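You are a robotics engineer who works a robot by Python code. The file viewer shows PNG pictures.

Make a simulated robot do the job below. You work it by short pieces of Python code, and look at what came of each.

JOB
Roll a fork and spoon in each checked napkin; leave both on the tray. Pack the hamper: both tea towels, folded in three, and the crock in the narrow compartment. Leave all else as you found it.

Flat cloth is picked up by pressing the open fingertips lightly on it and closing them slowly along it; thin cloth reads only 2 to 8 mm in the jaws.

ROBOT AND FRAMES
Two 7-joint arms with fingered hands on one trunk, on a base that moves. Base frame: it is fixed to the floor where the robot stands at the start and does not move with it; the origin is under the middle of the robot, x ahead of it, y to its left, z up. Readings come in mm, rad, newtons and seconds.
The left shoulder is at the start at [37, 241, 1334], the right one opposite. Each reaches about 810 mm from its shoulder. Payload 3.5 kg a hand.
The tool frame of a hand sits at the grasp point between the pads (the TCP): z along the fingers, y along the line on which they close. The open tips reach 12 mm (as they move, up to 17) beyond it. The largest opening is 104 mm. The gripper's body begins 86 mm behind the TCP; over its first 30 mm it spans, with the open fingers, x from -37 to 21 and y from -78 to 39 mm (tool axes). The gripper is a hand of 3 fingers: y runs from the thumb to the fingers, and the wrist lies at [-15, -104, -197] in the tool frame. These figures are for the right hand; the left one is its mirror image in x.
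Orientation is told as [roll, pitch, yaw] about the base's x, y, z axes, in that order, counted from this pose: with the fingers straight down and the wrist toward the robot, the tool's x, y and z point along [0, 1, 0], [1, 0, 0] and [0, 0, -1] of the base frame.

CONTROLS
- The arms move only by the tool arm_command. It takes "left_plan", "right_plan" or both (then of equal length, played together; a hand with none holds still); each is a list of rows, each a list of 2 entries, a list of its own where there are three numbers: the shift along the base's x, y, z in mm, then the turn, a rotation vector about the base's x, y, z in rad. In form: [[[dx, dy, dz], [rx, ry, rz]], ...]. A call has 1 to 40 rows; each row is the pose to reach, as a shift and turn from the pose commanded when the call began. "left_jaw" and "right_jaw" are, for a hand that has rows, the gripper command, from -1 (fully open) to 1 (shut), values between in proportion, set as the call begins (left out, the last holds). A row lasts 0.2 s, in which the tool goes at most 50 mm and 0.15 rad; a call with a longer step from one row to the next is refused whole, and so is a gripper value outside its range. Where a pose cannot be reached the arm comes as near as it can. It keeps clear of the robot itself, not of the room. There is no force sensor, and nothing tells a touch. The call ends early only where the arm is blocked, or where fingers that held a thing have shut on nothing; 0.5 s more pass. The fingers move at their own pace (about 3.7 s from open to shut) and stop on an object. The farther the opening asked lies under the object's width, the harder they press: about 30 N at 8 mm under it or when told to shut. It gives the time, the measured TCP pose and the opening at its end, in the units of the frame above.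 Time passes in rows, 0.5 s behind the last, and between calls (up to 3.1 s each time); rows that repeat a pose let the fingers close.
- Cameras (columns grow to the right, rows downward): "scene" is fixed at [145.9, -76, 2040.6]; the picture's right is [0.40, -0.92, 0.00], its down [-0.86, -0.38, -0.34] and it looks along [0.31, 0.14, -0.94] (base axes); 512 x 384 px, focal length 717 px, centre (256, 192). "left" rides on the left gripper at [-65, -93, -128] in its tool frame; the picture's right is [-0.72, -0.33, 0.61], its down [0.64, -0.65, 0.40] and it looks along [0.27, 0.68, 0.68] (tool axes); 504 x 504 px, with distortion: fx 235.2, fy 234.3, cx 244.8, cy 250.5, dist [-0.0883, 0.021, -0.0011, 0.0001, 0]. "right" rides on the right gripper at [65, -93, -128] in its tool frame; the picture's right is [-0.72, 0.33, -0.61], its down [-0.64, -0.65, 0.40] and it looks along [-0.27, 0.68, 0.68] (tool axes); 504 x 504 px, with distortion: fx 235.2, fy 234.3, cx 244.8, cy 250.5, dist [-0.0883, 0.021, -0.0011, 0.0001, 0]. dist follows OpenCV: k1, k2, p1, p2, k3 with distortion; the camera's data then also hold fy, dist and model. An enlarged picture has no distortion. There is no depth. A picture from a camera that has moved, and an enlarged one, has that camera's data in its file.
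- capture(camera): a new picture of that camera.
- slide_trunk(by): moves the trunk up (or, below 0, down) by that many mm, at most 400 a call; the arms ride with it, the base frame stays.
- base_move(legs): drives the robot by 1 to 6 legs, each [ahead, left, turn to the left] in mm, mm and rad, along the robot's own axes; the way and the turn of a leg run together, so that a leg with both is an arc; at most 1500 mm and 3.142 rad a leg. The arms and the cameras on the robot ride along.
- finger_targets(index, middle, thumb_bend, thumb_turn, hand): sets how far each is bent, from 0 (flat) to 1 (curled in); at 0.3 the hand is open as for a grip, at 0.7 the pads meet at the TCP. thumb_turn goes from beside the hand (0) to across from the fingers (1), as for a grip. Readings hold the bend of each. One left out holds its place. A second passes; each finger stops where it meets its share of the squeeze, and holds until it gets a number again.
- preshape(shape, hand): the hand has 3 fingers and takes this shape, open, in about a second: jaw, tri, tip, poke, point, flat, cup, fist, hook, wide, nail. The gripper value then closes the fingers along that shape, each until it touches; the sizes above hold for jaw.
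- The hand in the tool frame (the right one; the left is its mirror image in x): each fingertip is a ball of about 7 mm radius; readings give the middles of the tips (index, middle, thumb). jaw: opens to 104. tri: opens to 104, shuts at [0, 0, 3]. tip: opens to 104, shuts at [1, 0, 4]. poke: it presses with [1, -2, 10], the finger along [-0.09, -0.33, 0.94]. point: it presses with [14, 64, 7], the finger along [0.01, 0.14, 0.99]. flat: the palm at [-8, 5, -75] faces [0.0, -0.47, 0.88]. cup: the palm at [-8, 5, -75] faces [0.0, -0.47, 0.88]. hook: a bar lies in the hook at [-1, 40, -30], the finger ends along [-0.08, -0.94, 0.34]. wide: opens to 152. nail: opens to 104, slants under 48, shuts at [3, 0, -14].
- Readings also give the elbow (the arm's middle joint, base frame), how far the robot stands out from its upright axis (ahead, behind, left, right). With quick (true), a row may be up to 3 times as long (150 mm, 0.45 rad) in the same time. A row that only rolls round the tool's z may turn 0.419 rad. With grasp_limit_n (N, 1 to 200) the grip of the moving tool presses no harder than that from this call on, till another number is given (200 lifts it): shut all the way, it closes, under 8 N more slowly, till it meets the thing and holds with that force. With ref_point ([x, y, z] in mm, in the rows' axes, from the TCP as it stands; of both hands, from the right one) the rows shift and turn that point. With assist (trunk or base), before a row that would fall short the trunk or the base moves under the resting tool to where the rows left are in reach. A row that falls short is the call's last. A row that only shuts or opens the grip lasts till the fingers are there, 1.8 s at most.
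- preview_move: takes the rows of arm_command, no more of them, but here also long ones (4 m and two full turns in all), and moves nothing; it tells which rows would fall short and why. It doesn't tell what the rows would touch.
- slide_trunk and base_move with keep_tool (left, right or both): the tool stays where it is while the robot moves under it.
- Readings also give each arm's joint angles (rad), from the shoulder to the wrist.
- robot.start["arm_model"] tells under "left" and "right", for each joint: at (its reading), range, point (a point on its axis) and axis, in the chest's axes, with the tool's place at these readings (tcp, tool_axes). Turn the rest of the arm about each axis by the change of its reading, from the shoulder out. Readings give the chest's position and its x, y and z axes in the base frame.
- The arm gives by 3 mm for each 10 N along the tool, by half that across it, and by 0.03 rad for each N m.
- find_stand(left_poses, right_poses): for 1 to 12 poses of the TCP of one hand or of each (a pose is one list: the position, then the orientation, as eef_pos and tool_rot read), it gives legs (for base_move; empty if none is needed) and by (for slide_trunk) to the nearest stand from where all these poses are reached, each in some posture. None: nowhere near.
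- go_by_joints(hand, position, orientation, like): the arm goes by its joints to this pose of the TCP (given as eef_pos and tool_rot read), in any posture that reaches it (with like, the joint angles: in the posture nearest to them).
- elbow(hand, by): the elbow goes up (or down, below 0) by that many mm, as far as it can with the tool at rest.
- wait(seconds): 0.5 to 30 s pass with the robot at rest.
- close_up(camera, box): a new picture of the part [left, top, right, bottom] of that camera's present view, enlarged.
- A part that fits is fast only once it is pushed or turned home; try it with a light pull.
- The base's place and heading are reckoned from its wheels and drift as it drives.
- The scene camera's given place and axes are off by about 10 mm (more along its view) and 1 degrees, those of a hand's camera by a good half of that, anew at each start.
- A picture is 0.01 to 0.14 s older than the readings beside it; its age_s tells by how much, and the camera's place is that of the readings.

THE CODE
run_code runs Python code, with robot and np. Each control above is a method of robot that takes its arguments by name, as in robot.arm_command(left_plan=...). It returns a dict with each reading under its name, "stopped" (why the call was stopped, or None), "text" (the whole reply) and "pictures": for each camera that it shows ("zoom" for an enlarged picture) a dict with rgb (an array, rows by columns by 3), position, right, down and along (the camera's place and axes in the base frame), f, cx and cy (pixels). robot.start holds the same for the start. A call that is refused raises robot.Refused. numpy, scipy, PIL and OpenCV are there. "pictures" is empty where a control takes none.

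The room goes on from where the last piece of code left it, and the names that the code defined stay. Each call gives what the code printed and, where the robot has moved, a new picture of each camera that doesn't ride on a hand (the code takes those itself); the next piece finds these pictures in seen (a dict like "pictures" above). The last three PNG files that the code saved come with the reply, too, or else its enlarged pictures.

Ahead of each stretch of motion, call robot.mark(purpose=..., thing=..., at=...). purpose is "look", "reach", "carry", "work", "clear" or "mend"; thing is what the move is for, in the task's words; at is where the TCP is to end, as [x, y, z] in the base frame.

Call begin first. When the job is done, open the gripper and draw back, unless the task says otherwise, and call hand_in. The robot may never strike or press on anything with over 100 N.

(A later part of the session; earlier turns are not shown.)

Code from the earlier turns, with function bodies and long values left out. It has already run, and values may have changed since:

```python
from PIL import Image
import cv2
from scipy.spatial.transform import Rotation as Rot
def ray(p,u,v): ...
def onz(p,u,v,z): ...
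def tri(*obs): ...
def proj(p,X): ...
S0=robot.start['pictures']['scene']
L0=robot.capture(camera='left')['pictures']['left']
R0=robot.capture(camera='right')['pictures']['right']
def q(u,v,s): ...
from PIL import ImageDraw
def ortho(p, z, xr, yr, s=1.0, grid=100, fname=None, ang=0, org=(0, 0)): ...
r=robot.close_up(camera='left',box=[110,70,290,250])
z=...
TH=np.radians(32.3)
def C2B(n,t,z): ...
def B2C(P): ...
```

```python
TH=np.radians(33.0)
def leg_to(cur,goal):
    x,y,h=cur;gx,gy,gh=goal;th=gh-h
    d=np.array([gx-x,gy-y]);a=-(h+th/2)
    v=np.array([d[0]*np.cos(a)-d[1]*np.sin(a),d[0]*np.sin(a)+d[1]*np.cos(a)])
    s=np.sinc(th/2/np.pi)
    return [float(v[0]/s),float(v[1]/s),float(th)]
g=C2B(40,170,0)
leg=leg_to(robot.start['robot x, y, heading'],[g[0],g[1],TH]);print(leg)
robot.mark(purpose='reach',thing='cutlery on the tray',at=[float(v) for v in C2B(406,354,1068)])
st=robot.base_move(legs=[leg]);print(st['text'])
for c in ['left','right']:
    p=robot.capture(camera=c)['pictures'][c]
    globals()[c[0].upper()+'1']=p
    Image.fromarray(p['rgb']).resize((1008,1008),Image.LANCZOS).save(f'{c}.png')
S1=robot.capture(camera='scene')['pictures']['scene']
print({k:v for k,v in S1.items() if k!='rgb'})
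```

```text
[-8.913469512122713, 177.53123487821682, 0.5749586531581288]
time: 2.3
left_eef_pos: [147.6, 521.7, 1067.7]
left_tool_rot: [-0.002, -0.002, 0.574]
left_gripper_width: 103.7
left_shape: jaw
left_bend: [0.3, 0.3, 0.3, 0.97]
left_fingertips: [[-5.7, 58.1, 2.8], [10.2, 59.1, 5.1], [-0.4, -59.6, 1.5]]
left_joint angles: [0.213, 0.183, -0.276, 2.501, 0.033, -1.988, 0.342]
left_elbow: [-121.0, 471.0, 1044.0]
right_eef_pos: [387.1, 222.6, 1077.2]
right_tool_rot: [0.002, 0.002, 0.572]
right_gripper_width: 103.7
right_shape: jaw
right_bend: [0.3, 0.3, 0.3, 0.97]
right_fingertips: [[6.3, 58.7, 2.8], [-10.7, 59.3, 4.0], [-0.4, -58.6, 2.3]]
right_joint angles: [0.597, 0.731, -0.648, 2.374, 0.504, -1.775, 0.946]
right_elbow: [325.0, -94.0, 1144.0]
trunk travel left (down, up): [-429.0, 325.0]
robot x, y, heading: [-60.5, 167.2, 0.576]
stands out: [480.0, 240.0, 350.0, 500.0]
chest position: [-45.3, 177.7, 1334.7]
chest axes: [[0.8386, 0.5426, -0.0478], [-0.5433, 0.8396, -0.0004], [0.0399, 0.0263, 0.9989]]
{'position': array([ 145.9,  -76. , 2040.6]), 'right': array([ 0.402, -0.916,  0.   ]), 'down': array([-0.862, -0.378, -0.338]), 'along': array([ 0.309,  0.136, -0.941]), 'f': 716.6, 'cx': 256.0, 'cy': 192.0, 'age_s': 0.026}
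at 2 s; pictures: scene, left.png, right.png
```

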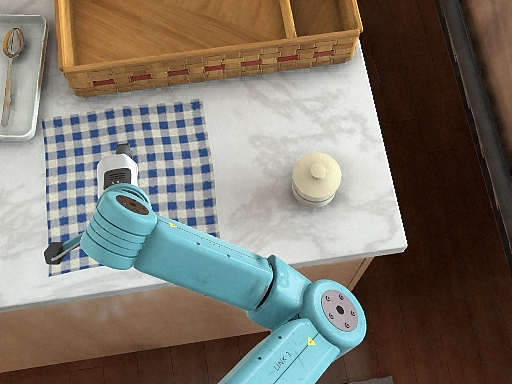

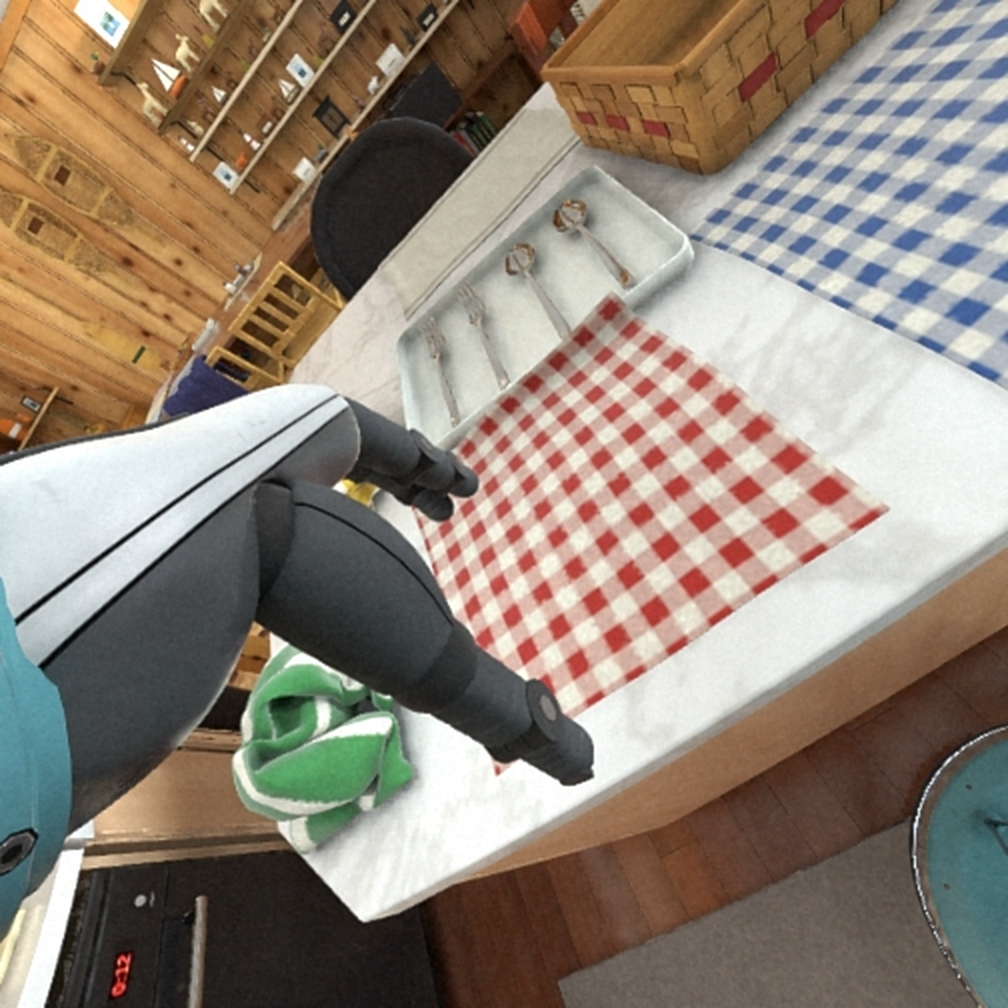

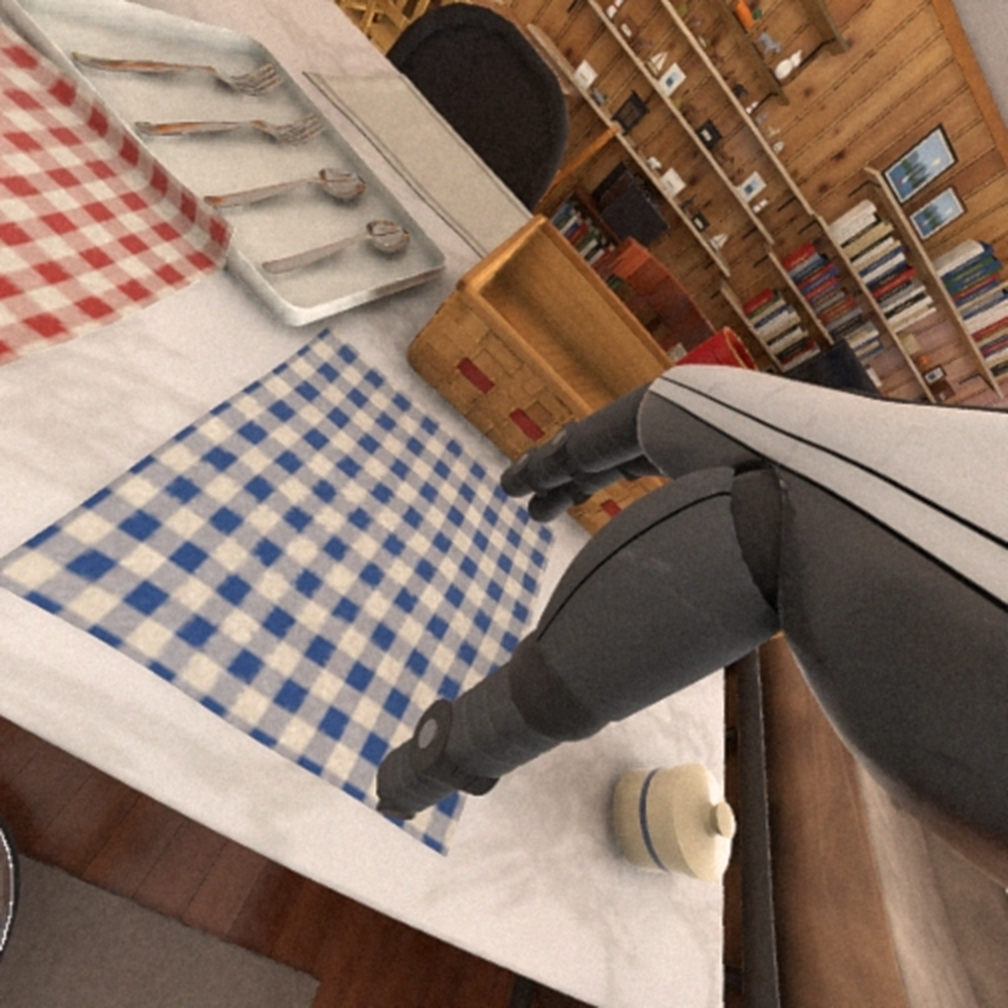

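```python
ortho(L1,918,(250,1200),(-300,850),1.2,fname='a.png',ang=TH)
ortho(R1,918,(250,1200),(-450,700),1.2,fname='b.png',ang=TH)
r=robot.close_up(camera='left',box=[100,300,230,430])
Image.fromarray(r['pictures']['zoom']['rgb']).resize((1008,1008),Image.LANCZOS).save('c.png')
```

```text
at 2 s; pictures: a.png, b.png, c.png
```

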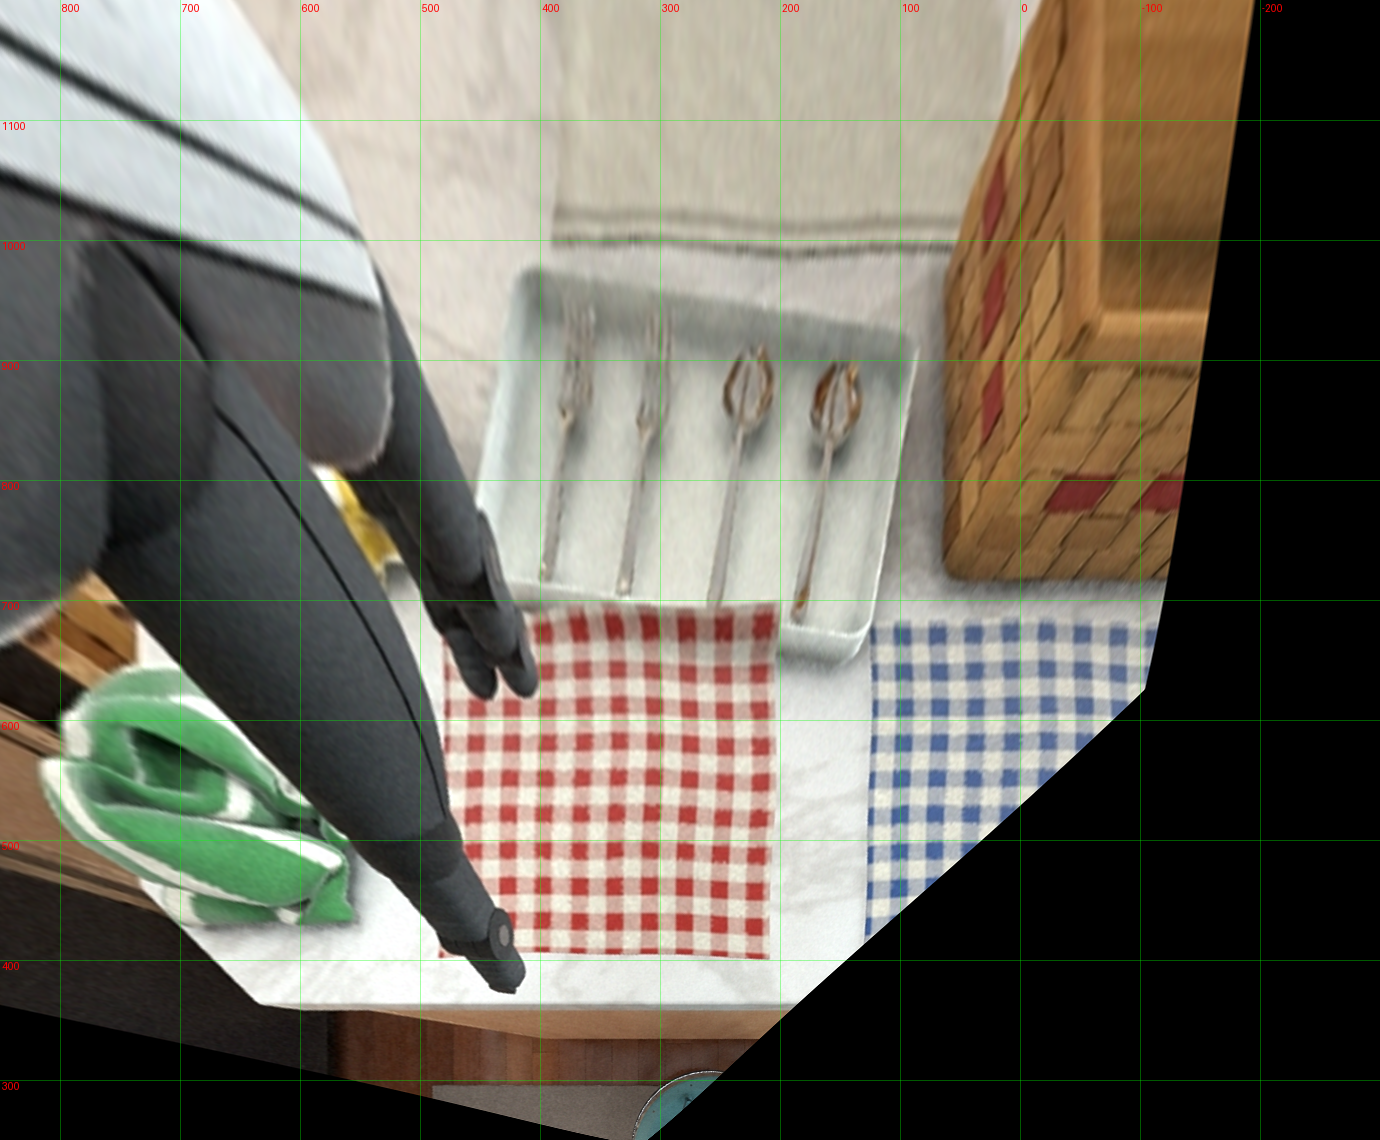

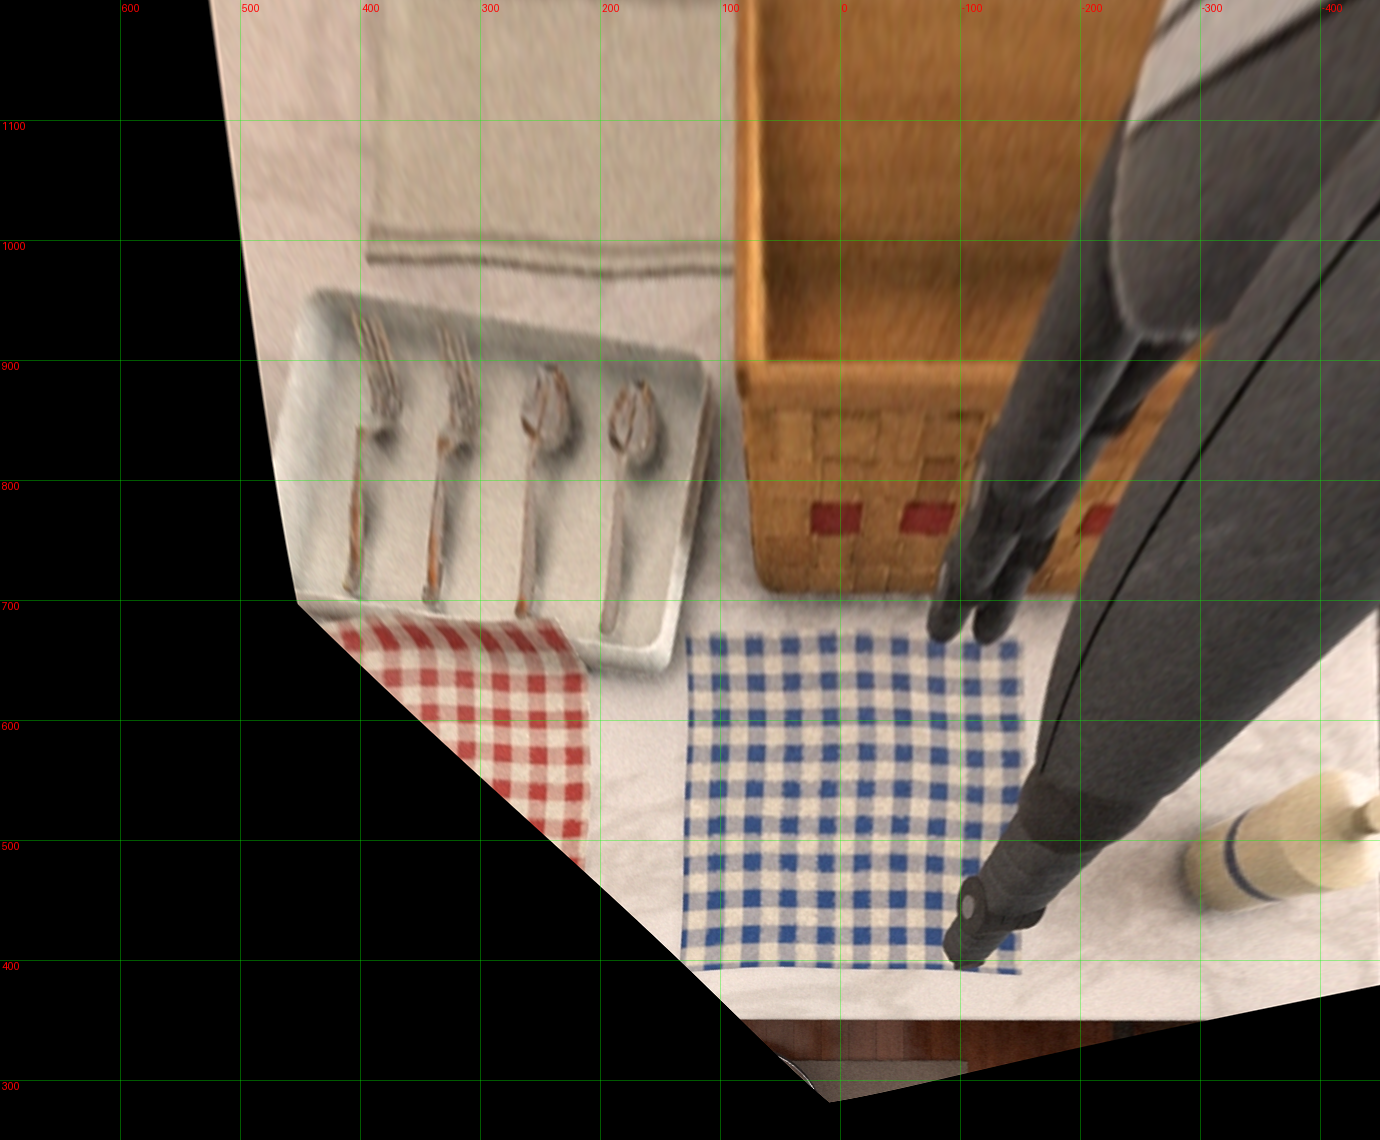

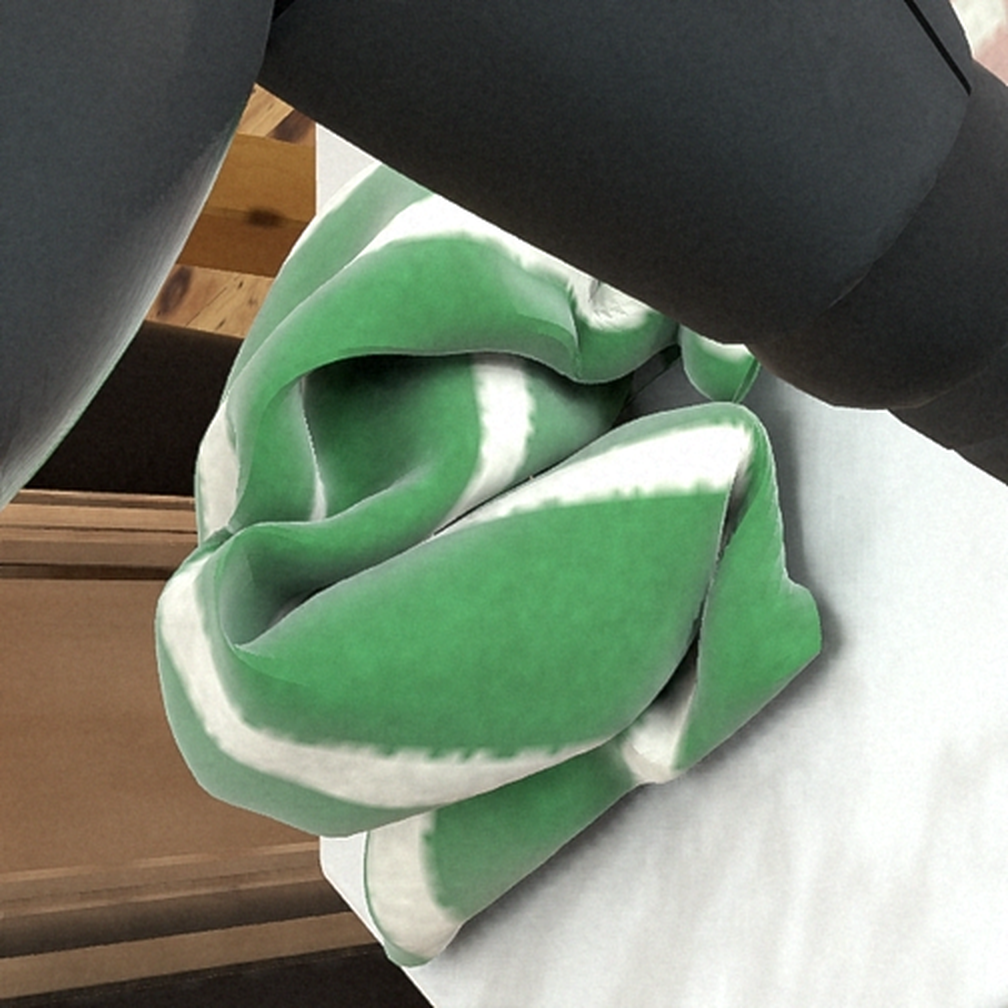

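```python
from scipy.optimize import least_squares
from scipy import ndimage as ndi
RC=Rot.from_euler('z',TH).as_matrix()   # counter -> base
R00=np.array([[0,1,0],[1,0,0],[0,0,-1.]]).T
def RT(roll=0,pitch=0,yaw=0): return Rot.from_euler('xyz',[roll,pitch,yaw],degrees=True).as_matrix()@R00
def meas(st,h): return RC.T@np.array(st[h+'_eef_pos'],float), RC.T@Rot.from_euler('xyz',st[h+'_tool_rot']).as_matrix()@R00
def eul(R): return Rot.from_matrix(R@R00.T).as_euler('xyz',degrees=True)
CAL={'left':np.zeros(6),'right':np.zeros(6),'scene':np.zeros(6)}
def toC(p,cam,stand):
    o=dict(p)
    for k in ['position','right','down','along']: o[k]=RC.T@np.array(p[k],float)
    o['cam']=cam;o['stand']=stand;return o
ODO={0:np.zeros(3),1:np.zeros(3)}
def fix(p,cal=None,odo=None):
    c=(cal or CAL)[p['cam']];o=dict(p)
    M=np.stack([p['right'],p['down'],p['along']],1);U,_,Vt=np.linalg.svd(M);M=U@Vt
    pos=p['position']+M@c[:3];M=M@Rot.from_rotvec(c[3:]).as_matrix()
    if odo is not None and p['cam']!='scene':
        d=odo[p['stand']];Rz=Rot.from_euler('z',d[2]).as_matrix();pos=Rz@pos+np.array([d[0],d[1],0]);M=Rz@M
    o['position']=pos;o['right'],o['down'],o['along']=M.T;return o
PICS={'S0':toC(S0,'scene',0),'S1':toC(S1,'scene',0),'L0':toC(L0,'left',0),'R0':toC(R0,'right',0),'L1':toC(L1,'left',1),'R1':toC(R1,'right',1)}
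def checks(p,col,box,z=918,s=3):
    I=np.array(ortho(p,z,box[0],box[1],s,grid=0)).astype(float)
    I=ndi.gaussian_filter(I,(2,2,0));r,g,b=I[...,0],I[...,1],I[...,2]
    sat=(b-r)/(b+r+20) if col=='b' else (r-g)/(r+g+20)
    m=sat>(0.24 if col=='b' else 0.30)
    m=ndi.binary_opening(m,iterations=3)
    lab,n=ndi.label(m);out=[]
    for i,sl in enumerate(ndi.find_objects(lab)):
        a=(lab[sl]==i+1);h,w=a.shape
        if 11*s<h<19*s and 11*s<w<19*s and a.mean()>0.7:
            cy,cx=ndi.center_of_mass(a);out.append([box[0][1]-(cy+sl[0].start)/s,box[1][1]-(cx+sl[1].start)/s,z])
    return np.array(out)
BB=((370,700),(-180,160));RB=((370,640),(190,510))
for k,p in PICS.items():
    for col,box in [('b',BB),('r',RB)]:
        c=checks(p,col,box)
        if len(c):
            print(k,col,len(c),'phase',np.angle(np.exp(2j*np.pi*c[:,:2]/31.0).mean(0))/2/np.pi*31, c[:,:2].min(0),c[:,:2].max(0))
```

```text
S0 b 62 phase [10.05  -9.801] [ 413.902 -130.779] [660.304 110.75 ]
S1 b 54 phase [  9.581 -10.177] [ 443.222 -130.764] [660.219 111.739]
L0 b 29 phase [-7.028  6.964] [ 426.583 -146.19 ] [548.543  93.477]
L1 b 6 phase [-5.429  7.893] [459.888  71.084] [551.041 100.922]
L1 r 46 phase [-5.828 -2.721] [427.963 216.326] [611.631 455.588]
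R1 b 20 phase [-13.966  12.386] [419.799 -77.717] [542.348 104.796]
R1 r 17 phase [13.5    3.844] [509.596 221.772] [634.527 342.422]
at 2 s; pictures: none, as the robot has not moved
```

```python
OBS=[]  # (pic, feature id, u, v, sigma px)
FE={}   # id -> [xyz, on-plane flag]
def addset(k,col,box,off,ref,pre):
    c=checks(PICS[k],col,box)
    for X in c:
        Y=X[:2]-off
        if len(ref):
            d=np.linalg.norm(np.array(ref)-Y,axis=1);j=int(d.argmin())
        if not len(ref) or d[j]>11:
            ref.append(Y);j=len(ref)-1
        FE.setdefault((pre,j),[X.copy(),1]);u,v=proj(PICS[k],X)[0];OBS.append((k,(pre,j),u,v,0.4))
ref=[]
for k,off in [('S0',(0,0)),('S1',(0,0)),('L0',(14,-14)),('L1',(15,-13)),('R1',(7,-9))]: addset(k,'b',BB,np.array(off),ref,'b')
ref=[]
for k,off in [('L1',(0,0)),('R1',(-12,6))]: addset(k,'r',RB,np.array(off),ref,'r')
def addpt(name,obs,plane=0,sig=0.8):
    X,_=tri(*[(PICS[k],u,v) for k,u,v in obs]);FE[name]=[X,plane]
    for k,u,v in obs: OBS.append((k,name,u,v,sig))
addpt('corner',[('S0',*q(1222,735,3)),('R0',*q(405,497,2)),('L0',*q(913,130,2))],1)
addpt('knob',[('S0',*q(955,512,3)),('R0',*q(273,236,2)),('L0',*q(651,218,2)),('R1',*q(727,819,2))])
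addpt('hamNR',[('S0',*q(1086,90,3)),('R0',*q(427,133,2)),('L0',*q(485,172,2))],sig=1.5)
ZT=918.
def bundle(zprior=None,verbose=True):
    global ZT
    from collections import Counter
    from scipy.sparse import lil_matrix
    cnt={}
    for o in OBS: cnt.setdefault(o[1],set()).add(o[0])
    ids=[i for i in FE if len(cnt.get(i,[]))>1];ix={i:j for j,i in enumerate(ids)}
    ob=[o for o in OBS if o[1] in ix];by={}
    for o in ob: by.setdefault(o[0],[]).append(o)
    stands=sorted(ODO);cur=stands[-1];free=stands[:-1];nb=19+3*len(free)
    x0=np.r_[CAL['left'],CAL['right'],CAL['scene'],ZT,np.zeros(3*len(free)),np.concatenate([FE[i][0] for i in ids])]
    pl=np.array([FE[i][1] for i in ids])>0
    byi={k:(np.array([ix[o[1]] for o in v]),np.array([o[2:4] for o in v]),np.array([o[4] for o in v])) for k,v in by.items()}
    def un(x):
        cal={'left':x[:6],'right':x[6:12],'scene':x[12:18]};odo={s:x[19+3*i:22+3*i] for i,s in enumerate(free)};odo[cur]=np.zeros(3)
        return cal,x[18],odo,x[nb:].reshape(-1,3)
    def res(x):
        cal,z,odo,P=un(x);r=[]
        for k,(j,uv,s) in byi.items(): r.append(((proj(fix(PICS[k],cal,odo),P[j])-uv)/s[:,None]).ravel())
        r.append((P[pl,2]-z-1.0)/0.5)
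        sg=np.array([3.5]*3+[.006]*3);r+= [x[:6]/sg,x[6:12]/sg,x[12:18]/np.array([8,8,15,.012,.012,.012])]
        r.append(x[19:nb]/np.tile([3,3,.004],len(free)))
        if zprior: r.append([(z-zprior)/0.3])
        return np.concatenate(r)
    sc=np.ones(len(x0));
    for a in (3,9,15): sc[a:a+3]=.002
    sc[21:nb:3]=.002
    s=least_squares(res,x0,x_scale=sc,loss='soft_l1',f_scale=2,max_nfev=30)
    cal,z,odo,P=un(s.x);CAL.update({k:v.copy() for k,v in cal.items()});ZT=z
    for i,X in zip(ids,P): FE[i][0]=X
    sd=np.sqrt(np.diag(np.linalg.pinv(s.jac.T@s.jac)))
    if verbose: print('rms',np.sqrt(np.mean(s.fun**2)),'n',len(ob),'z',z,'+-',sd[18],CAL,odo,sd[:12],sep='\n')
bundle()
print(FE['corner'],FE['knob'],FE['hamNR'])
```

```text
rms
0.2618184527249721
n
189
z
918.7443223527604
+-
4.725722093110534
{'left': array([-1.706,  1.509, -6.769, -0.004,  0.006,  0.006]), 'right': array([-0.02 ,  1.286,  6.604,  0.005,  0.002,  0.001]), 'scene': array([ 0.242, -2.539,  1.535,  0.005,  0.008, -0.011])}
{0: array([-1.431,  1.607,  0.   ]), 1: array([0., 0., 0.])}
[2.655 2.503 3.893 0.003 0.004 0.003 2.606 2.535 4.031 0.004 0.004 0.003]
[array([ 357.363, -446.888,  919.477]), 1] [array([ 479.733, -316.757,  994.637]), 0] [array([ 708.906, -431.373, 1014.658]), 0]
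at 2 s; pictures: none, as the robot has not moved
```

```python
STAND=1
def cap(cam,name=None):
    p=toC(robot.capture(camera=cam)['pictures'][cam],cam,STAND if cam!='scene' else 0)
    if name: PICS[name]=p
    return fix(p)
def zoom(cam,box,name=None):
    p=toC(robot.close_up(camera=cam,box=[int(b) for b in box])['pictures']['zoom'],cam,STAND if cam!='scene' else 0)
    if name: PICS[name]=p
    return fix(p)
def zoomat(cam,X,half,name=None,p=None):
    p=p or cap(cam);u,v=proj(p,X)[0];H,W=p['rgb'].shape[:2]
    hv=half*H/W
    u=np.clip(u,half,W-half);v=np.clip(v,hv,H-hv)
    return zoom(cam,[u-half,v-hv,u+half,v+hv],name)
def show(p,fname,s=2,pts=None,lines=None):
    H,W=p['rgb'].shape[:2];I=Image.fromarray(p['rgb']).resize((W*s,H*s),Image.LANCZOS);d=ImageDraw.Draw(I)
    if pts is not None:
        for u,v in (proj(p,pts)+.5)*s-.5: d.ellipse([u-3,v-3,u+3,v+3],outline=(255,0,255),width=2)
    for ln in lines or []: d.line([tuple(a) for a in (proj(p,ln)+.5)*s-.5],fill=(0,255,0))
    if fname:I.save(fname)
    return I
zl=zoomat('left',[790,290,930],80,'L1z');zr=zoomat('right',[790,290,930],110,'R1z');zs=zoom('scene',[0,20,170,147],'S1z')
show(zl,'a.png');show(zr,'b.png');show(zs,'c.png')
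```

```text
at 2 s; pictures: a.png, b.png, c.png
```

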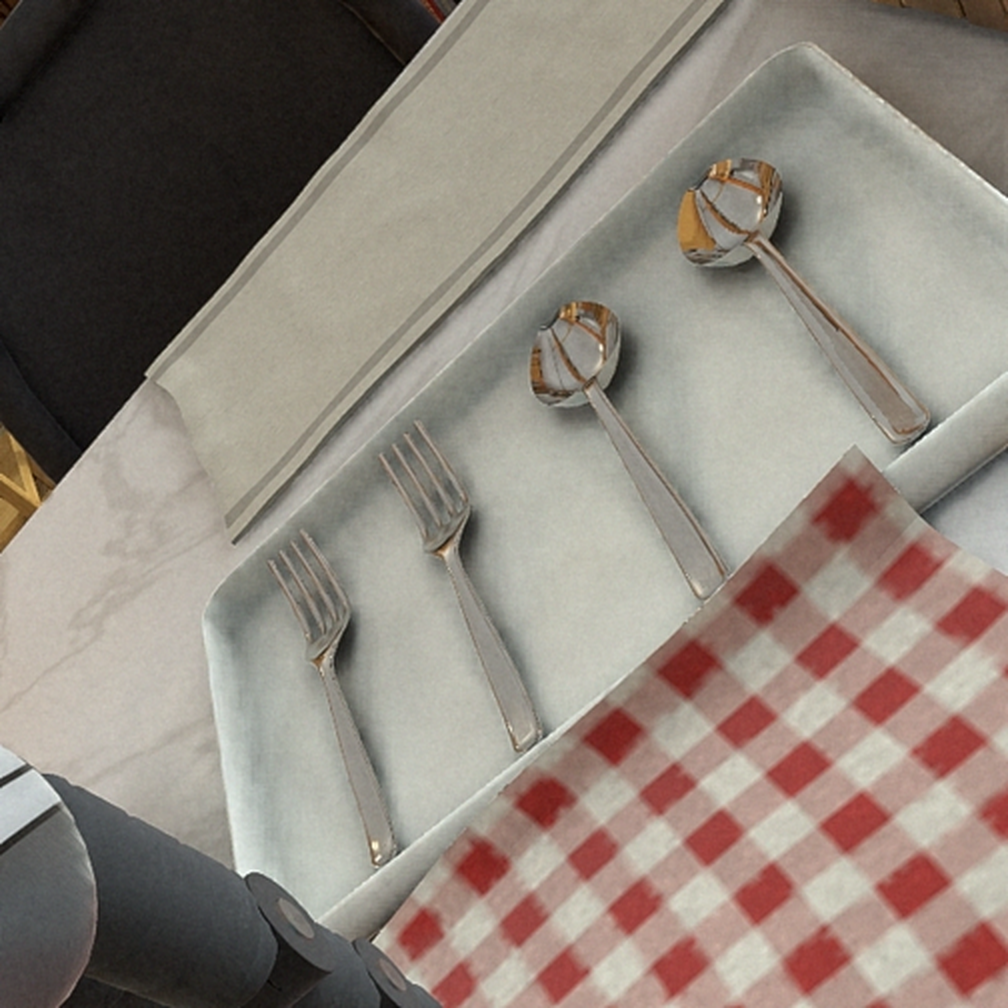

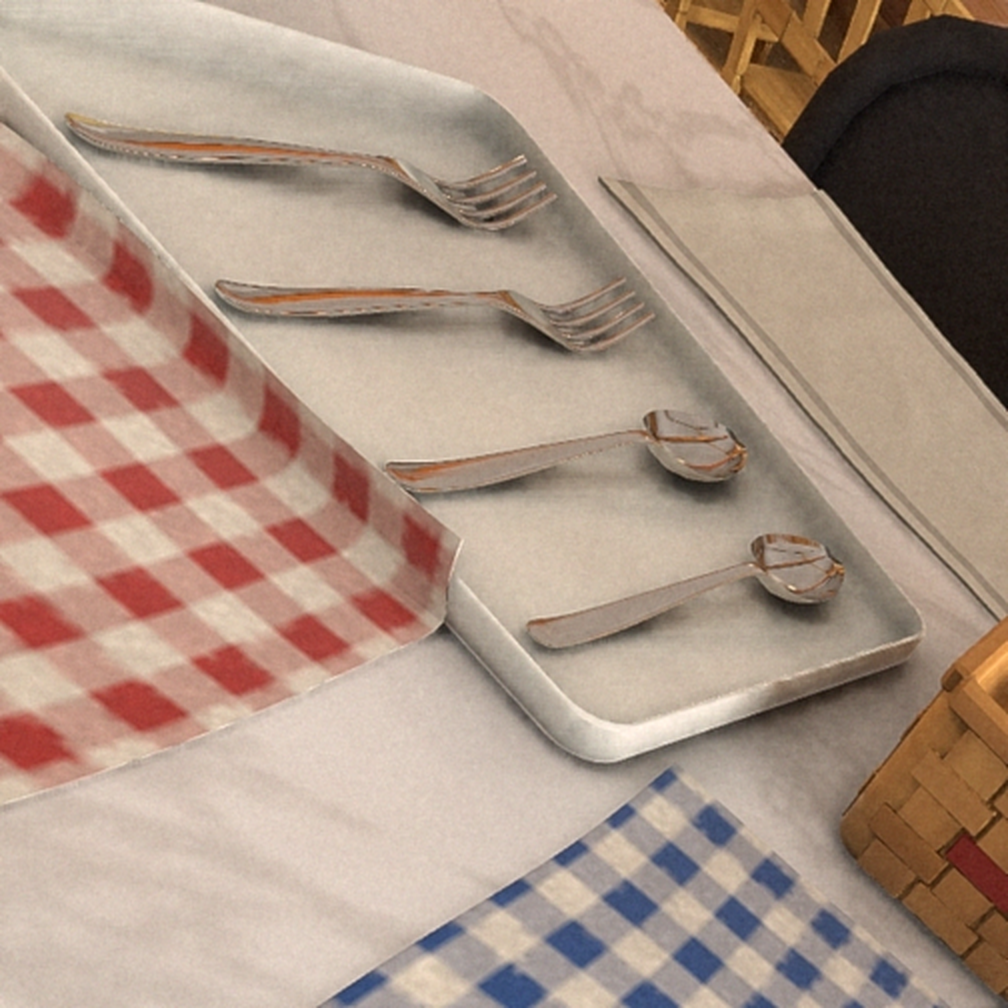

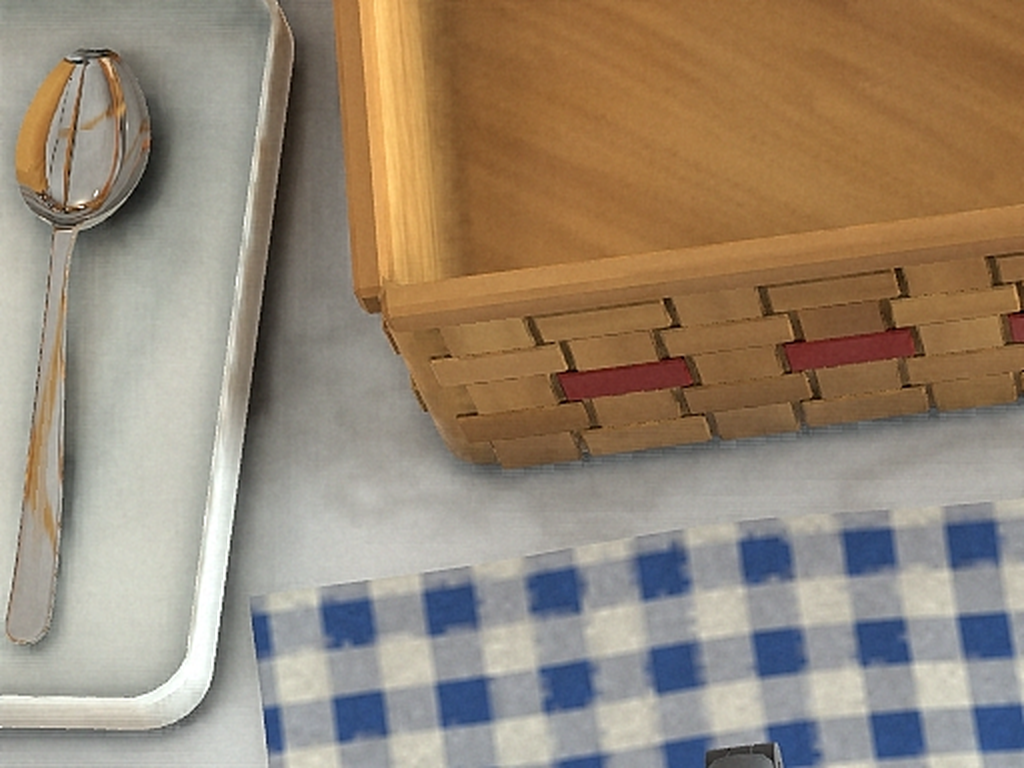

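```python
def pts2(d):
    for name,obs in d.items(): addpt(name,[(k,*q(u,v,2)) for k,u,v in obs],sig=1.0)
D={'s1end':[('L1z',912,432),('R1z',535,634),('S1z',27,642)],'s1neck':[('L1z',757,240),('R1z',754,567),('S1z',65,229)],'s1tip':[('L1z',705,176),('R1z',842,565),('S1z',95,50)],
's2neck':[('L1z',592,388),('R1z',646,434)],'s2tip':[('L1z',550,320),('R1z',744,447)],'s2end':[('L1z',715,594),('R1z',395,477)],
'f1neck':[('L1z',447,549),('R1z',505,296)],'f1ta':[('L1z',380,454),('R1z',624,280)],'f1tb':[('L1z',417,422),('R1z',654,316)],'f1end':[('L1z',529,743),('R1z',219,290)],
'f2neck':[('L1z',323,660),('R1z',393,163)],'f2ta':[('L1z',270,561),('R1z',524,157)],'f2tb':[('L1z',303,530),('R1z',555,196)],'f2end':[('L1z',385,859),('R1z',69,122)],
'matc':[('L1z',226,516),('R1z',611,179)],'redc':[('L1z',856,446),('R1z',462,539)],'bluec':[('R1z',674,766),('S1z',251,598)]}
pts2(D);FE['bluec'][1]=1;bundle()
for k in D: print(k,FE[k][0])
for k,ps in [('L1',(925,))]: pass
zl=fix(PICS['L1z']);zr=fix(PICS['R1z']);zs=fix(PICS['S1z'])
print('tray rim corners',tri((zl,*q(803,43,2)),(zr,*q(921,630,2)),(zs,*q(280,10,2))),tri((zl,*q(207,605,2)),(zr,*q(482,90,2))),tri((zr,*q(603,722,2)),(zs,*q(180,685,2))))
def tips(st,h):
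    P,R=meas(st,h);return P+np.array(st[h+'_fingertips'])@R.T
show(cap('left'),'a.png',pts=tips(st,'left'));show(cap('right'),'b.png',pts=tips(st,'right'))
```

```text
rms
0.43779146304410205
n
226
z
918.6873299853964
+-
4.748033027940987
{'left': array([-1.507,  1.832, -7.403, -0.003,  0.004,  0.004]), 'right': array([-0.337,  2.073,  6.19 ,  0.007,  0.006,  0.002]), 'scene': array([-1.469, -8.276, -1.282,  0.   ,  0.01 , -0.009])}
{0: array([-1.323,  1.929, -0.002]), 1: array([0., 0., 0.])}
[2.613 2.476 3.923 0.003 0.003 0.003 2.576 2.485 4.028 0.004 0.004 0.003]
s1end [667.997 187.181 925.16 ]
s1neck [790.729 166.548 937.573]
s1tip [851.301 153.996 936.551]
s2neck [798.914 235.904 939.616]
s2tip [873.739 224.177 931.647]
s2end [682.595 256.956 923.238]
f1neck [804.722 310.898 934.52 ]
f1ta [881.438 306.83  942.615]
f1tb [878.815 287.686 941.79 ]
f1end [688.312 329.96  927.567]
f2neck [817.787 375.218 933.452]
f2ta [890.573 370.316 943.225]
f2tb [888.21  351.12  942.517]
f2end [698.732 392.945 927.847]
matc [983.184 380.532 929.991]
redc [647.303 208.538 952.511]
bluec [673.684 124.23  919.589]
tray rim corners (array([854.413, 101.693, 941.323]), [0.7, 1.6, 2.1]) (array([906.097, 405.079, 943.713]), [0.1, 0.1]) (array([637.118, 140.336, 944.348]), [1.1, 1.1])
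at 2 s; pictures: a.png, b.png
```

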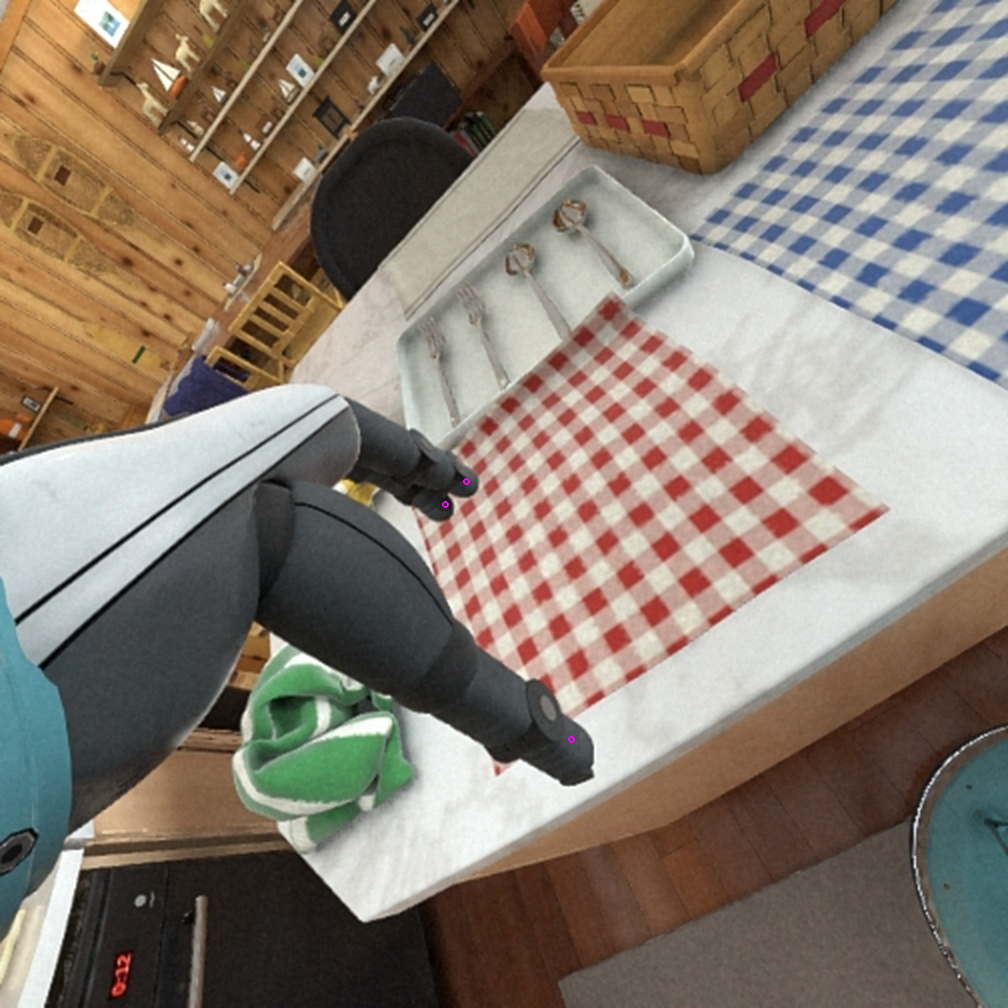

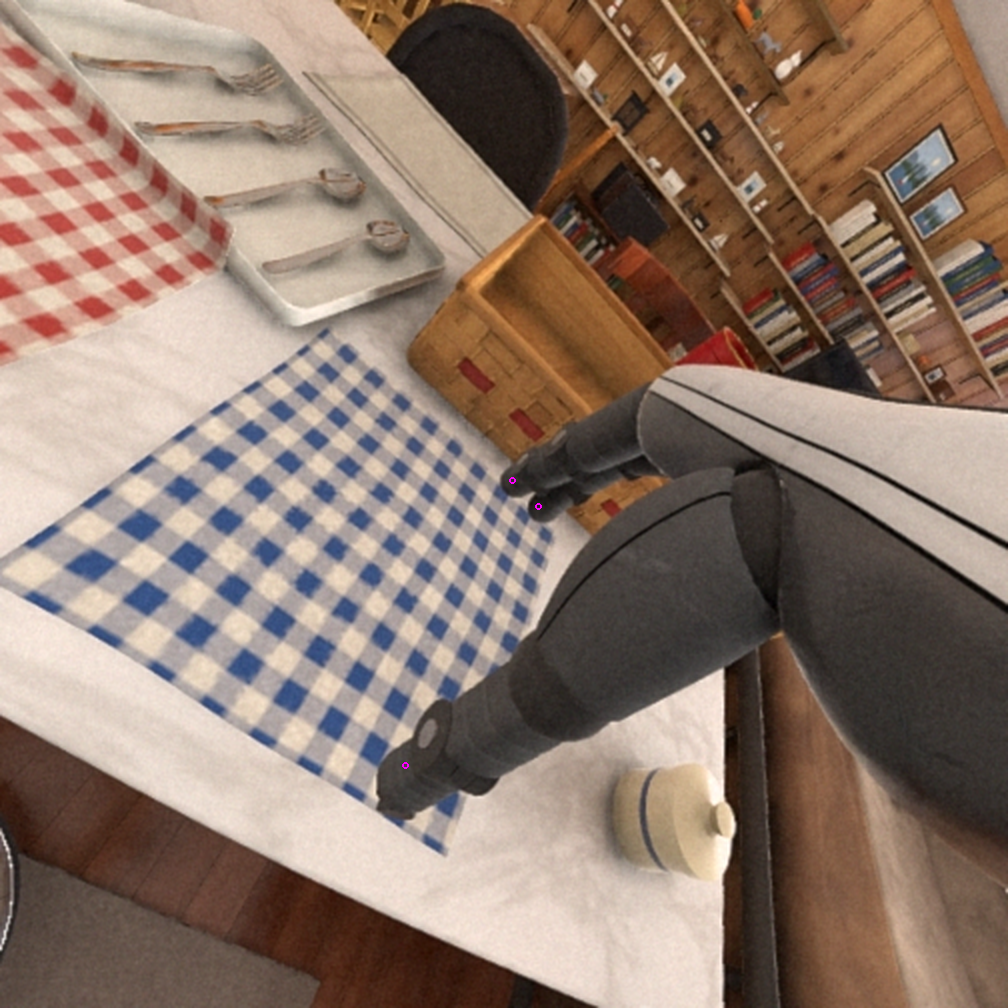

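```python
from scipy.spatial.transform import Slerp
CMD={}
def sync(s,hands=('left','right')):
    for h in hands: CMD[h]=meas(s,h)
sync(st)
def poseB(P,R): return [float(v) for v in RC@np.array(P,float)]+[float(v) for v in Rot.from_matrix(RC@R@R00.T).as_euler('xyz')]
def ang(A,B): return np.linalg.norm(Rot.from_matrix(A@B.T).as_rotvec())
def mark(purpose,thing,at): robot.mark(purpose=purpose,thing=thing,at=[float(v) for v in RC@np.array(at,float)])
def build(plans,step=40,astep=0.13,smooth=True,ns=None):
    # plans: hand -> list of (P,R) waypoints (equal counts). returns hand -> list of poses
    hs=list(plans);W={h:[CMD[h]]+[(np.array(p,float),R) for p,R in plans[h]] for h in hs};K=len(W[hs[0]])-1
    steps=step if isinstance(step,(list,tuple)) else [step]*K
    out={h:[] for h in hs}
    for k in range(K):
        n=max(max(np.linalg.norm(W[h][k+1][0]-W[h][k][0])/steps[k],ang(W[h][k+1][1],W[h][k][1])/astep) for h in hs)
        n=max(1,int(np.ceil(n-1e-6)))
        if ns and ns[k]: n=max(n,ns[k])
        for h in hs:
            (p0,r0),(p1,r1)=W[h][k],W[h][k+1];rv=Rot.from_matrix(r1@r0.T).as_rotvec()
            for i in range(1,n+1): out[h].append((p0+(p1-p0)*i/n,Rot.from_rotvec(rv*i/n).as_matrix()@r0))
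    if smooth:
        for h in hs:
            P=np.array([W[h][0][0]]+[p for p,_ in out[h]]);Q=P.copy();Q[1:-1]=.25*P[:-2]+.5*P[1:-1]+.25*P[2:]
            out[h]=[(Q[i+1],out[h][i][1]) for i in range(len(out[h]))]
    return out
def rows(h,poses):
    P0,R0_=CMD[h];return [[[float(v) for v in RC@(p-P0)],[float(v) for v in RC@Rot.from_matrix(R@R0_.T).as_rotvec()]] for p,R in poses]
def jaw(w): return float(np.clip(1-2*w/104.,-1,1))
LOG=[]
def rep(s,hs=('left','right')):
    for h in hs:
        P,R=meas(s,h);print(h,P.round(1),eul(R).round(1),'err',(P-CMD[h][0]).round(1),'w',s[h+'_gripper_width'],'tips',s[h+'_fingertips'])
    if s['stopped']: print('STOPPED',s['stopped'])
def play(out,w=None,quiet=False,**kw):
    global st
    hs=list(out);N=len(out[hs[0]])
    for a in range(0,N,40):
        args=dict(kw)
        for h in hs:
            args[h+'_plan']=rows(h,out[h][a:a+40])
            ww=w.get(h) if isinstance(w,dict) else w
            if ww is not None and a==0: args[h+'_jaw']=jaw(ww)
        st=robot.arm_command(**args);LOG.append({k:v for k,v in st.items() if k!='pictures'})
        for h in hs: CMD[h]=out[h][a:a+40][-1]
        if st['stopped']:
            rep(st,hs);sync(st,hs);print(st['text']);return False
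    if not quiet: rep(st,hs)
    return True
def go(left=None,right=None,w=None,step=40,astep=0.13,smooth=True,ns=None,quiet=False,**kw):
    pl={h:v for h,v in (('left',left),('right',right)) if v is not None}
    return play(build(pl,step,astep,smooth,ns),w,quiet,**kw)
def prev(left=None,right=None,step=100,astep=0.3):
    pl={h:v for h,v in (('left',left),('right',right)) if v is not None}
    out=build(pl,step,astep,False)
    r=robot.preview_move(**{h+'_plan':rows(h,out[h]) for h in out});print(len(list(out.values())[0]),'rows:',r['text']);return r
def grip_of(k,back=25):
    e,n=FE[k+'end'][0],FE[k+'neck'][0];d=(n-e);d/=np.linalg.norm(d[:2]);return n-d*back,np.degrees(np.arctan2(d[1],d[0]))
G={k:grip_of(k,22) for k in ['s1','s2','f1','f2']};print(G)
gz=lambda k:[G[k][0][0],G[k][0][1],935]
Lp=[poseB(gz('f2'),RT(0,0,G['f2'][1]-90)),poseB(gz('s2'),RT(0,0,G['s2'][1]-90)),poseB([490,350,935],RT())]
Rp=[poseB(gz('s1'),RT(0,0,G['s1'][1]+90)),poseB(gz('f1'),RT(0,0,G['f1'][1]+90)),poseB([490,-20,935],RT())]
print(robot.find_stand(left_poses=Lp,right_poses=Rp)['text'])
print(robot.find_stand(left_poses=Lp)['text'])
print(robot.find_stand(right_poses=Rp)['text'])
prev(left=[(gz('f2'),RT(0,0,G['f2'][1]-90))]);prev(right=[(gz('s1'),RT(0,0,G['s1'][1]+90))]);
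```

```text
{'s1': (array([769.033, 170.196, 935.379]), np.float64(-9.542939756675935)), 's2': (array([777.266, 239.822, 936.568]), np.float64(-10.258444641752158)), 'f1': (array([783.012, 314.453, 933.223]), np.float64(-9.299911902718023)), 'f2': (array([796.027, 378.458, 932.428]), np.float64(-8.469098085402372))}
legs: None
by: None
legs: [[75.0, 225.0, 0.0], [0.0, 0.0, -1.047]]
by: 0.0
legs: [[75.0, 75.0, 0.0], [0.0, 0.0, 1.047]]
by: -100.0
6 rows: left hand would fall short: row 5, 6 (row 5: the arm is stretched; short by 69.0 mm and 0.279 rad; no clear posture reaches the last pose from here; it does with the base 200.0 mm ahead and 0.0 to the left and the trunk moved by -150.0; with assist the robot looks for a place from which the rows are in reach)
left fingertips at the last pose, as now bent (base frame): [[480.0, 695.0, 932.0], [496.0, 701.0, 931.0], [437.0, 804.0, 933.0]]
5 rows: right hand would fall short: row 4, 5 (row 4: the arm is stretched; short by 36.0 mm and 0.122 rad; no clear posture reaches the last pose from here; it does with the base 100.0 mm ahead and 0.0 to the left and the trunk moved by -300.0; with assist the robot looks for a place from which the rows are in reach)
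right fingertips at the last pose, as now bent (base frame): [[524.0, 612.0, 932.0], [539.0, 620.0, 931.0], [576.0, 507.0, 933.0]]
at 2 s; pictures: scene
```

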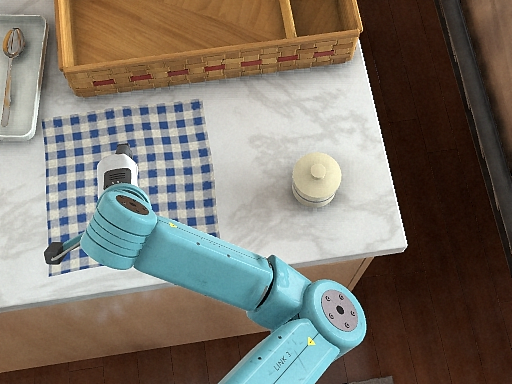

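```python
p=fix(PICS['L1']);print([onz(p,*q(u,v,2),0) for u,v in [(1000,635),(860,718),(690,818),(520,868)]])
p=fix(PICS['S0']);print([onz(p,*q(u,v,3),0) for u,v in [(110,1098),(600,1020),(990,962)]])
print(tri((fix(PICS['S0']),*q(990,962,3)),(fix(PICS['R0']),*q(195,652,2)),(fix(PICS['L0']),*q(886,550,2))))
AM=robot.start['arm_model']
def fk(h,qv,full=False):
    m=AM[h];R=np.eye(3);t=np.zeros(3);pts=[];axs=[]
    for i in range(7):
        a=np.array(m['axis'][i]);a/=np.linalg.norm(a);pt=np.array(m['point'][i])
        pts.append(R@pt+t);axs.append(R@a)
        Ri=cv2.Rodrigues(a*(qv[i]-m['at'][i]))[0];t=R@(pt-Ri@pt)+t;R=R@Ri
    P=R@np.array(m['tcp'])+t;T=R@np.array(m['tool_axes']).T
    return (P,T,np.array(pts),np.array(axs)) if full else (P,T)
def chest(s): return RC.T@np.array(s['chest position']),RC.T@np.array(s['chest axes']).T
def ik(h,P,R,ch,q0,it=60):
    cp,cR=ch;Pc=cR.T@(np.array(P,float)-cp);Rc=cR.T@R;rg=np.array(AM[h]['range']);qv=np.array(q0,float);lo,hi=rg[:,0]+.03,rg[:,1]-.03
    for _ in range(it):
        p,T,pts,axs=fk(h,qv,True);e=np.r_[(Pc-p)/300,cv2.Rodrigues(Rc@T.T)[0].ravel()]
        if np.linalg.norm(e)<1e-3: break
        J=np.r_[np.cross(axs,p-pts).T/300,axs.T]
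        for _2 in range(2):
            dq=J.T@np.linalg.solve(J@J.T+.003*np.eye(6),e);bl=((qv<=lo+1e-6)&(dq<0))|((qv>=hi-1e-6)&(dq>0))
            if not bl.any():break
            J[:,bl]=0
        qv=np.clip(qv+dq*min(1,.3/max(np.abs(dq).max(),1e-9)),lo,hi)
    p,T,pts,axs=fk(h,qv,True)
    return qv,np.linalg.norm(Pc-p),ang(Rc,T),cp+cR@pts[3]
ch=chest(st);print(ch)
for h in ['left','right']:
    p,T=fk(h,st[h+'_joint angles']);print(ch[0]+ch[1]@p,meas(st,h)[0])
def RG(k,h,tilt):
    y=G[k][1];return Rot.from_euler('z',y,degrees=True).as_matrix()@Rot.from_euler('y',-tilt,degrees=True).as_matrix()@RT(0,0,90 if h=='right' else -90)
for dn,dz in [(60,-150),(80,-150),(80,-220)]:
  c2=(ch[0]+[dn,0,dz],ch[1])
  for tilt in [0,10,20,30]:
    print(dn,dz,tilt,[(k,h,round(ik(h,gz(k),RG(k,h,tilt),c2,st[h+'_joint angles'])[1])) for k,h in [('s1','right'),('f1','right'),('s2','right'),('s2','left'),('f1','left'),('f2','left')]])
```

```text
[array([375.683,  -7.054,   0.   ]), array([378.564, 276.596,   0.   ]), array([376.009, 683.088,   0.   ]), array([ 450.103, 1147.399,    0.   ])]
[array([396.452, 400.45 ,   0.   ]), array([396.862, -56.858,   0.   ]), array([ 393.39 , -429.964,    0.   ])]
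(array([ 380.483, -419.395,   87.67 ]), [1.7, 6.2, 5.2])
(array([  58.791,  173.704, 1334.7  ]), array([[ 0.999,  0.002,  0.048],
       [-0.002,  1.   ,  0.   ],
       [-0.048, -0.   ,  0.999]]))
[ 408.059  357.024 1067.755] [ 407.926  357.146 1067.7  ]
[ 445.751  -24.24  1077.003] [ 445.886  -24.142 1077.2  ]
60 -150 0 [('s1', 'right', 51), ('f1', 'right', 109), ('s2', 'right', 77), ('s2', 'left', 76), ('f1', 'left', 78), ('f2', 'left', 90)]
60 -150 10 [('s1', 'right', 28), ('f1', 'right', 93), ('s2', 'right', 53), ('s2', 'left', 44), ('f1', 'left', 51), ('f2', 'left', 64)]
60 -150 20 [('s1', 'right', 0), ('f1', 'right', 84), ('s2', 'right', 28), ('s2', 'left', 25), ('f1', 'left', 25), ('f2', 'left', 38)]
60 -150 30 [('s1', 'right', 0), ('f1', 'right', 83), ('s2', 'right', 0), ('s2', 'left', 0), ('f1', 'left', 0), ('f2', 'left', 14)]
80 -150 0 [('s1', 'right', 33), ('f1', 'right', 94), ('s2', 'right', 60), ('s2', 'left', 57), ('f1', 'left', 62), ('f2', 'left', 74)]
80 -150 10 [('s1', 'right', 7), ('f1', 'right', 81), ('s2', 'right', 36), ('s2', 'left', 35), ('f1', 'left', 35), ('f2', 'left', 47)]
80 -150 20 [('s1', 'right', 0), ('f1', 'right', 77), ('s2', 'right', 6), ('s2', 'left', 5), ('f1', 'left', 5), ('f2', 'left', 22)]
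80 -150 30 [('s1', 'right', 0), ('f1', 'right', 85), ('s2', 'right', 0), ('s2', 'left', 0), ('f1', 'left', 0), ('f2', 'left', 0)]
80 -220 0 [('s1', 'right', 31), ('f1', 'right', 89), ('s2', 'right', 57), ('s2', 'left', 60), ('f1', 'left', 60), ('f2', 'left', 72)]
80 -220 10 [('s1', 'right', 5), ('f1', 'right', 77), ('s2', 'right', 32), ('s2', 'left', 33), ('f1', 'left', 33), ('f2', 'left', 45)]
80 -220 20 [('s1', 'right', 0), ('f1', 'right', 75), ('s2', 'right', 4), ('s2', 'left', 3), ('f1', 'left', 4), ('f2', 'left', 19)]
80 -220 30 [('s1', 'right', 0), ('f1', 'right', 13), ('s2', 'right', 0), ('s2', 'left', 0), ('f1', 'left', 0), ('f2', 'left', 0)]
at 2 s; pictures: none, as the robot has not moved
```

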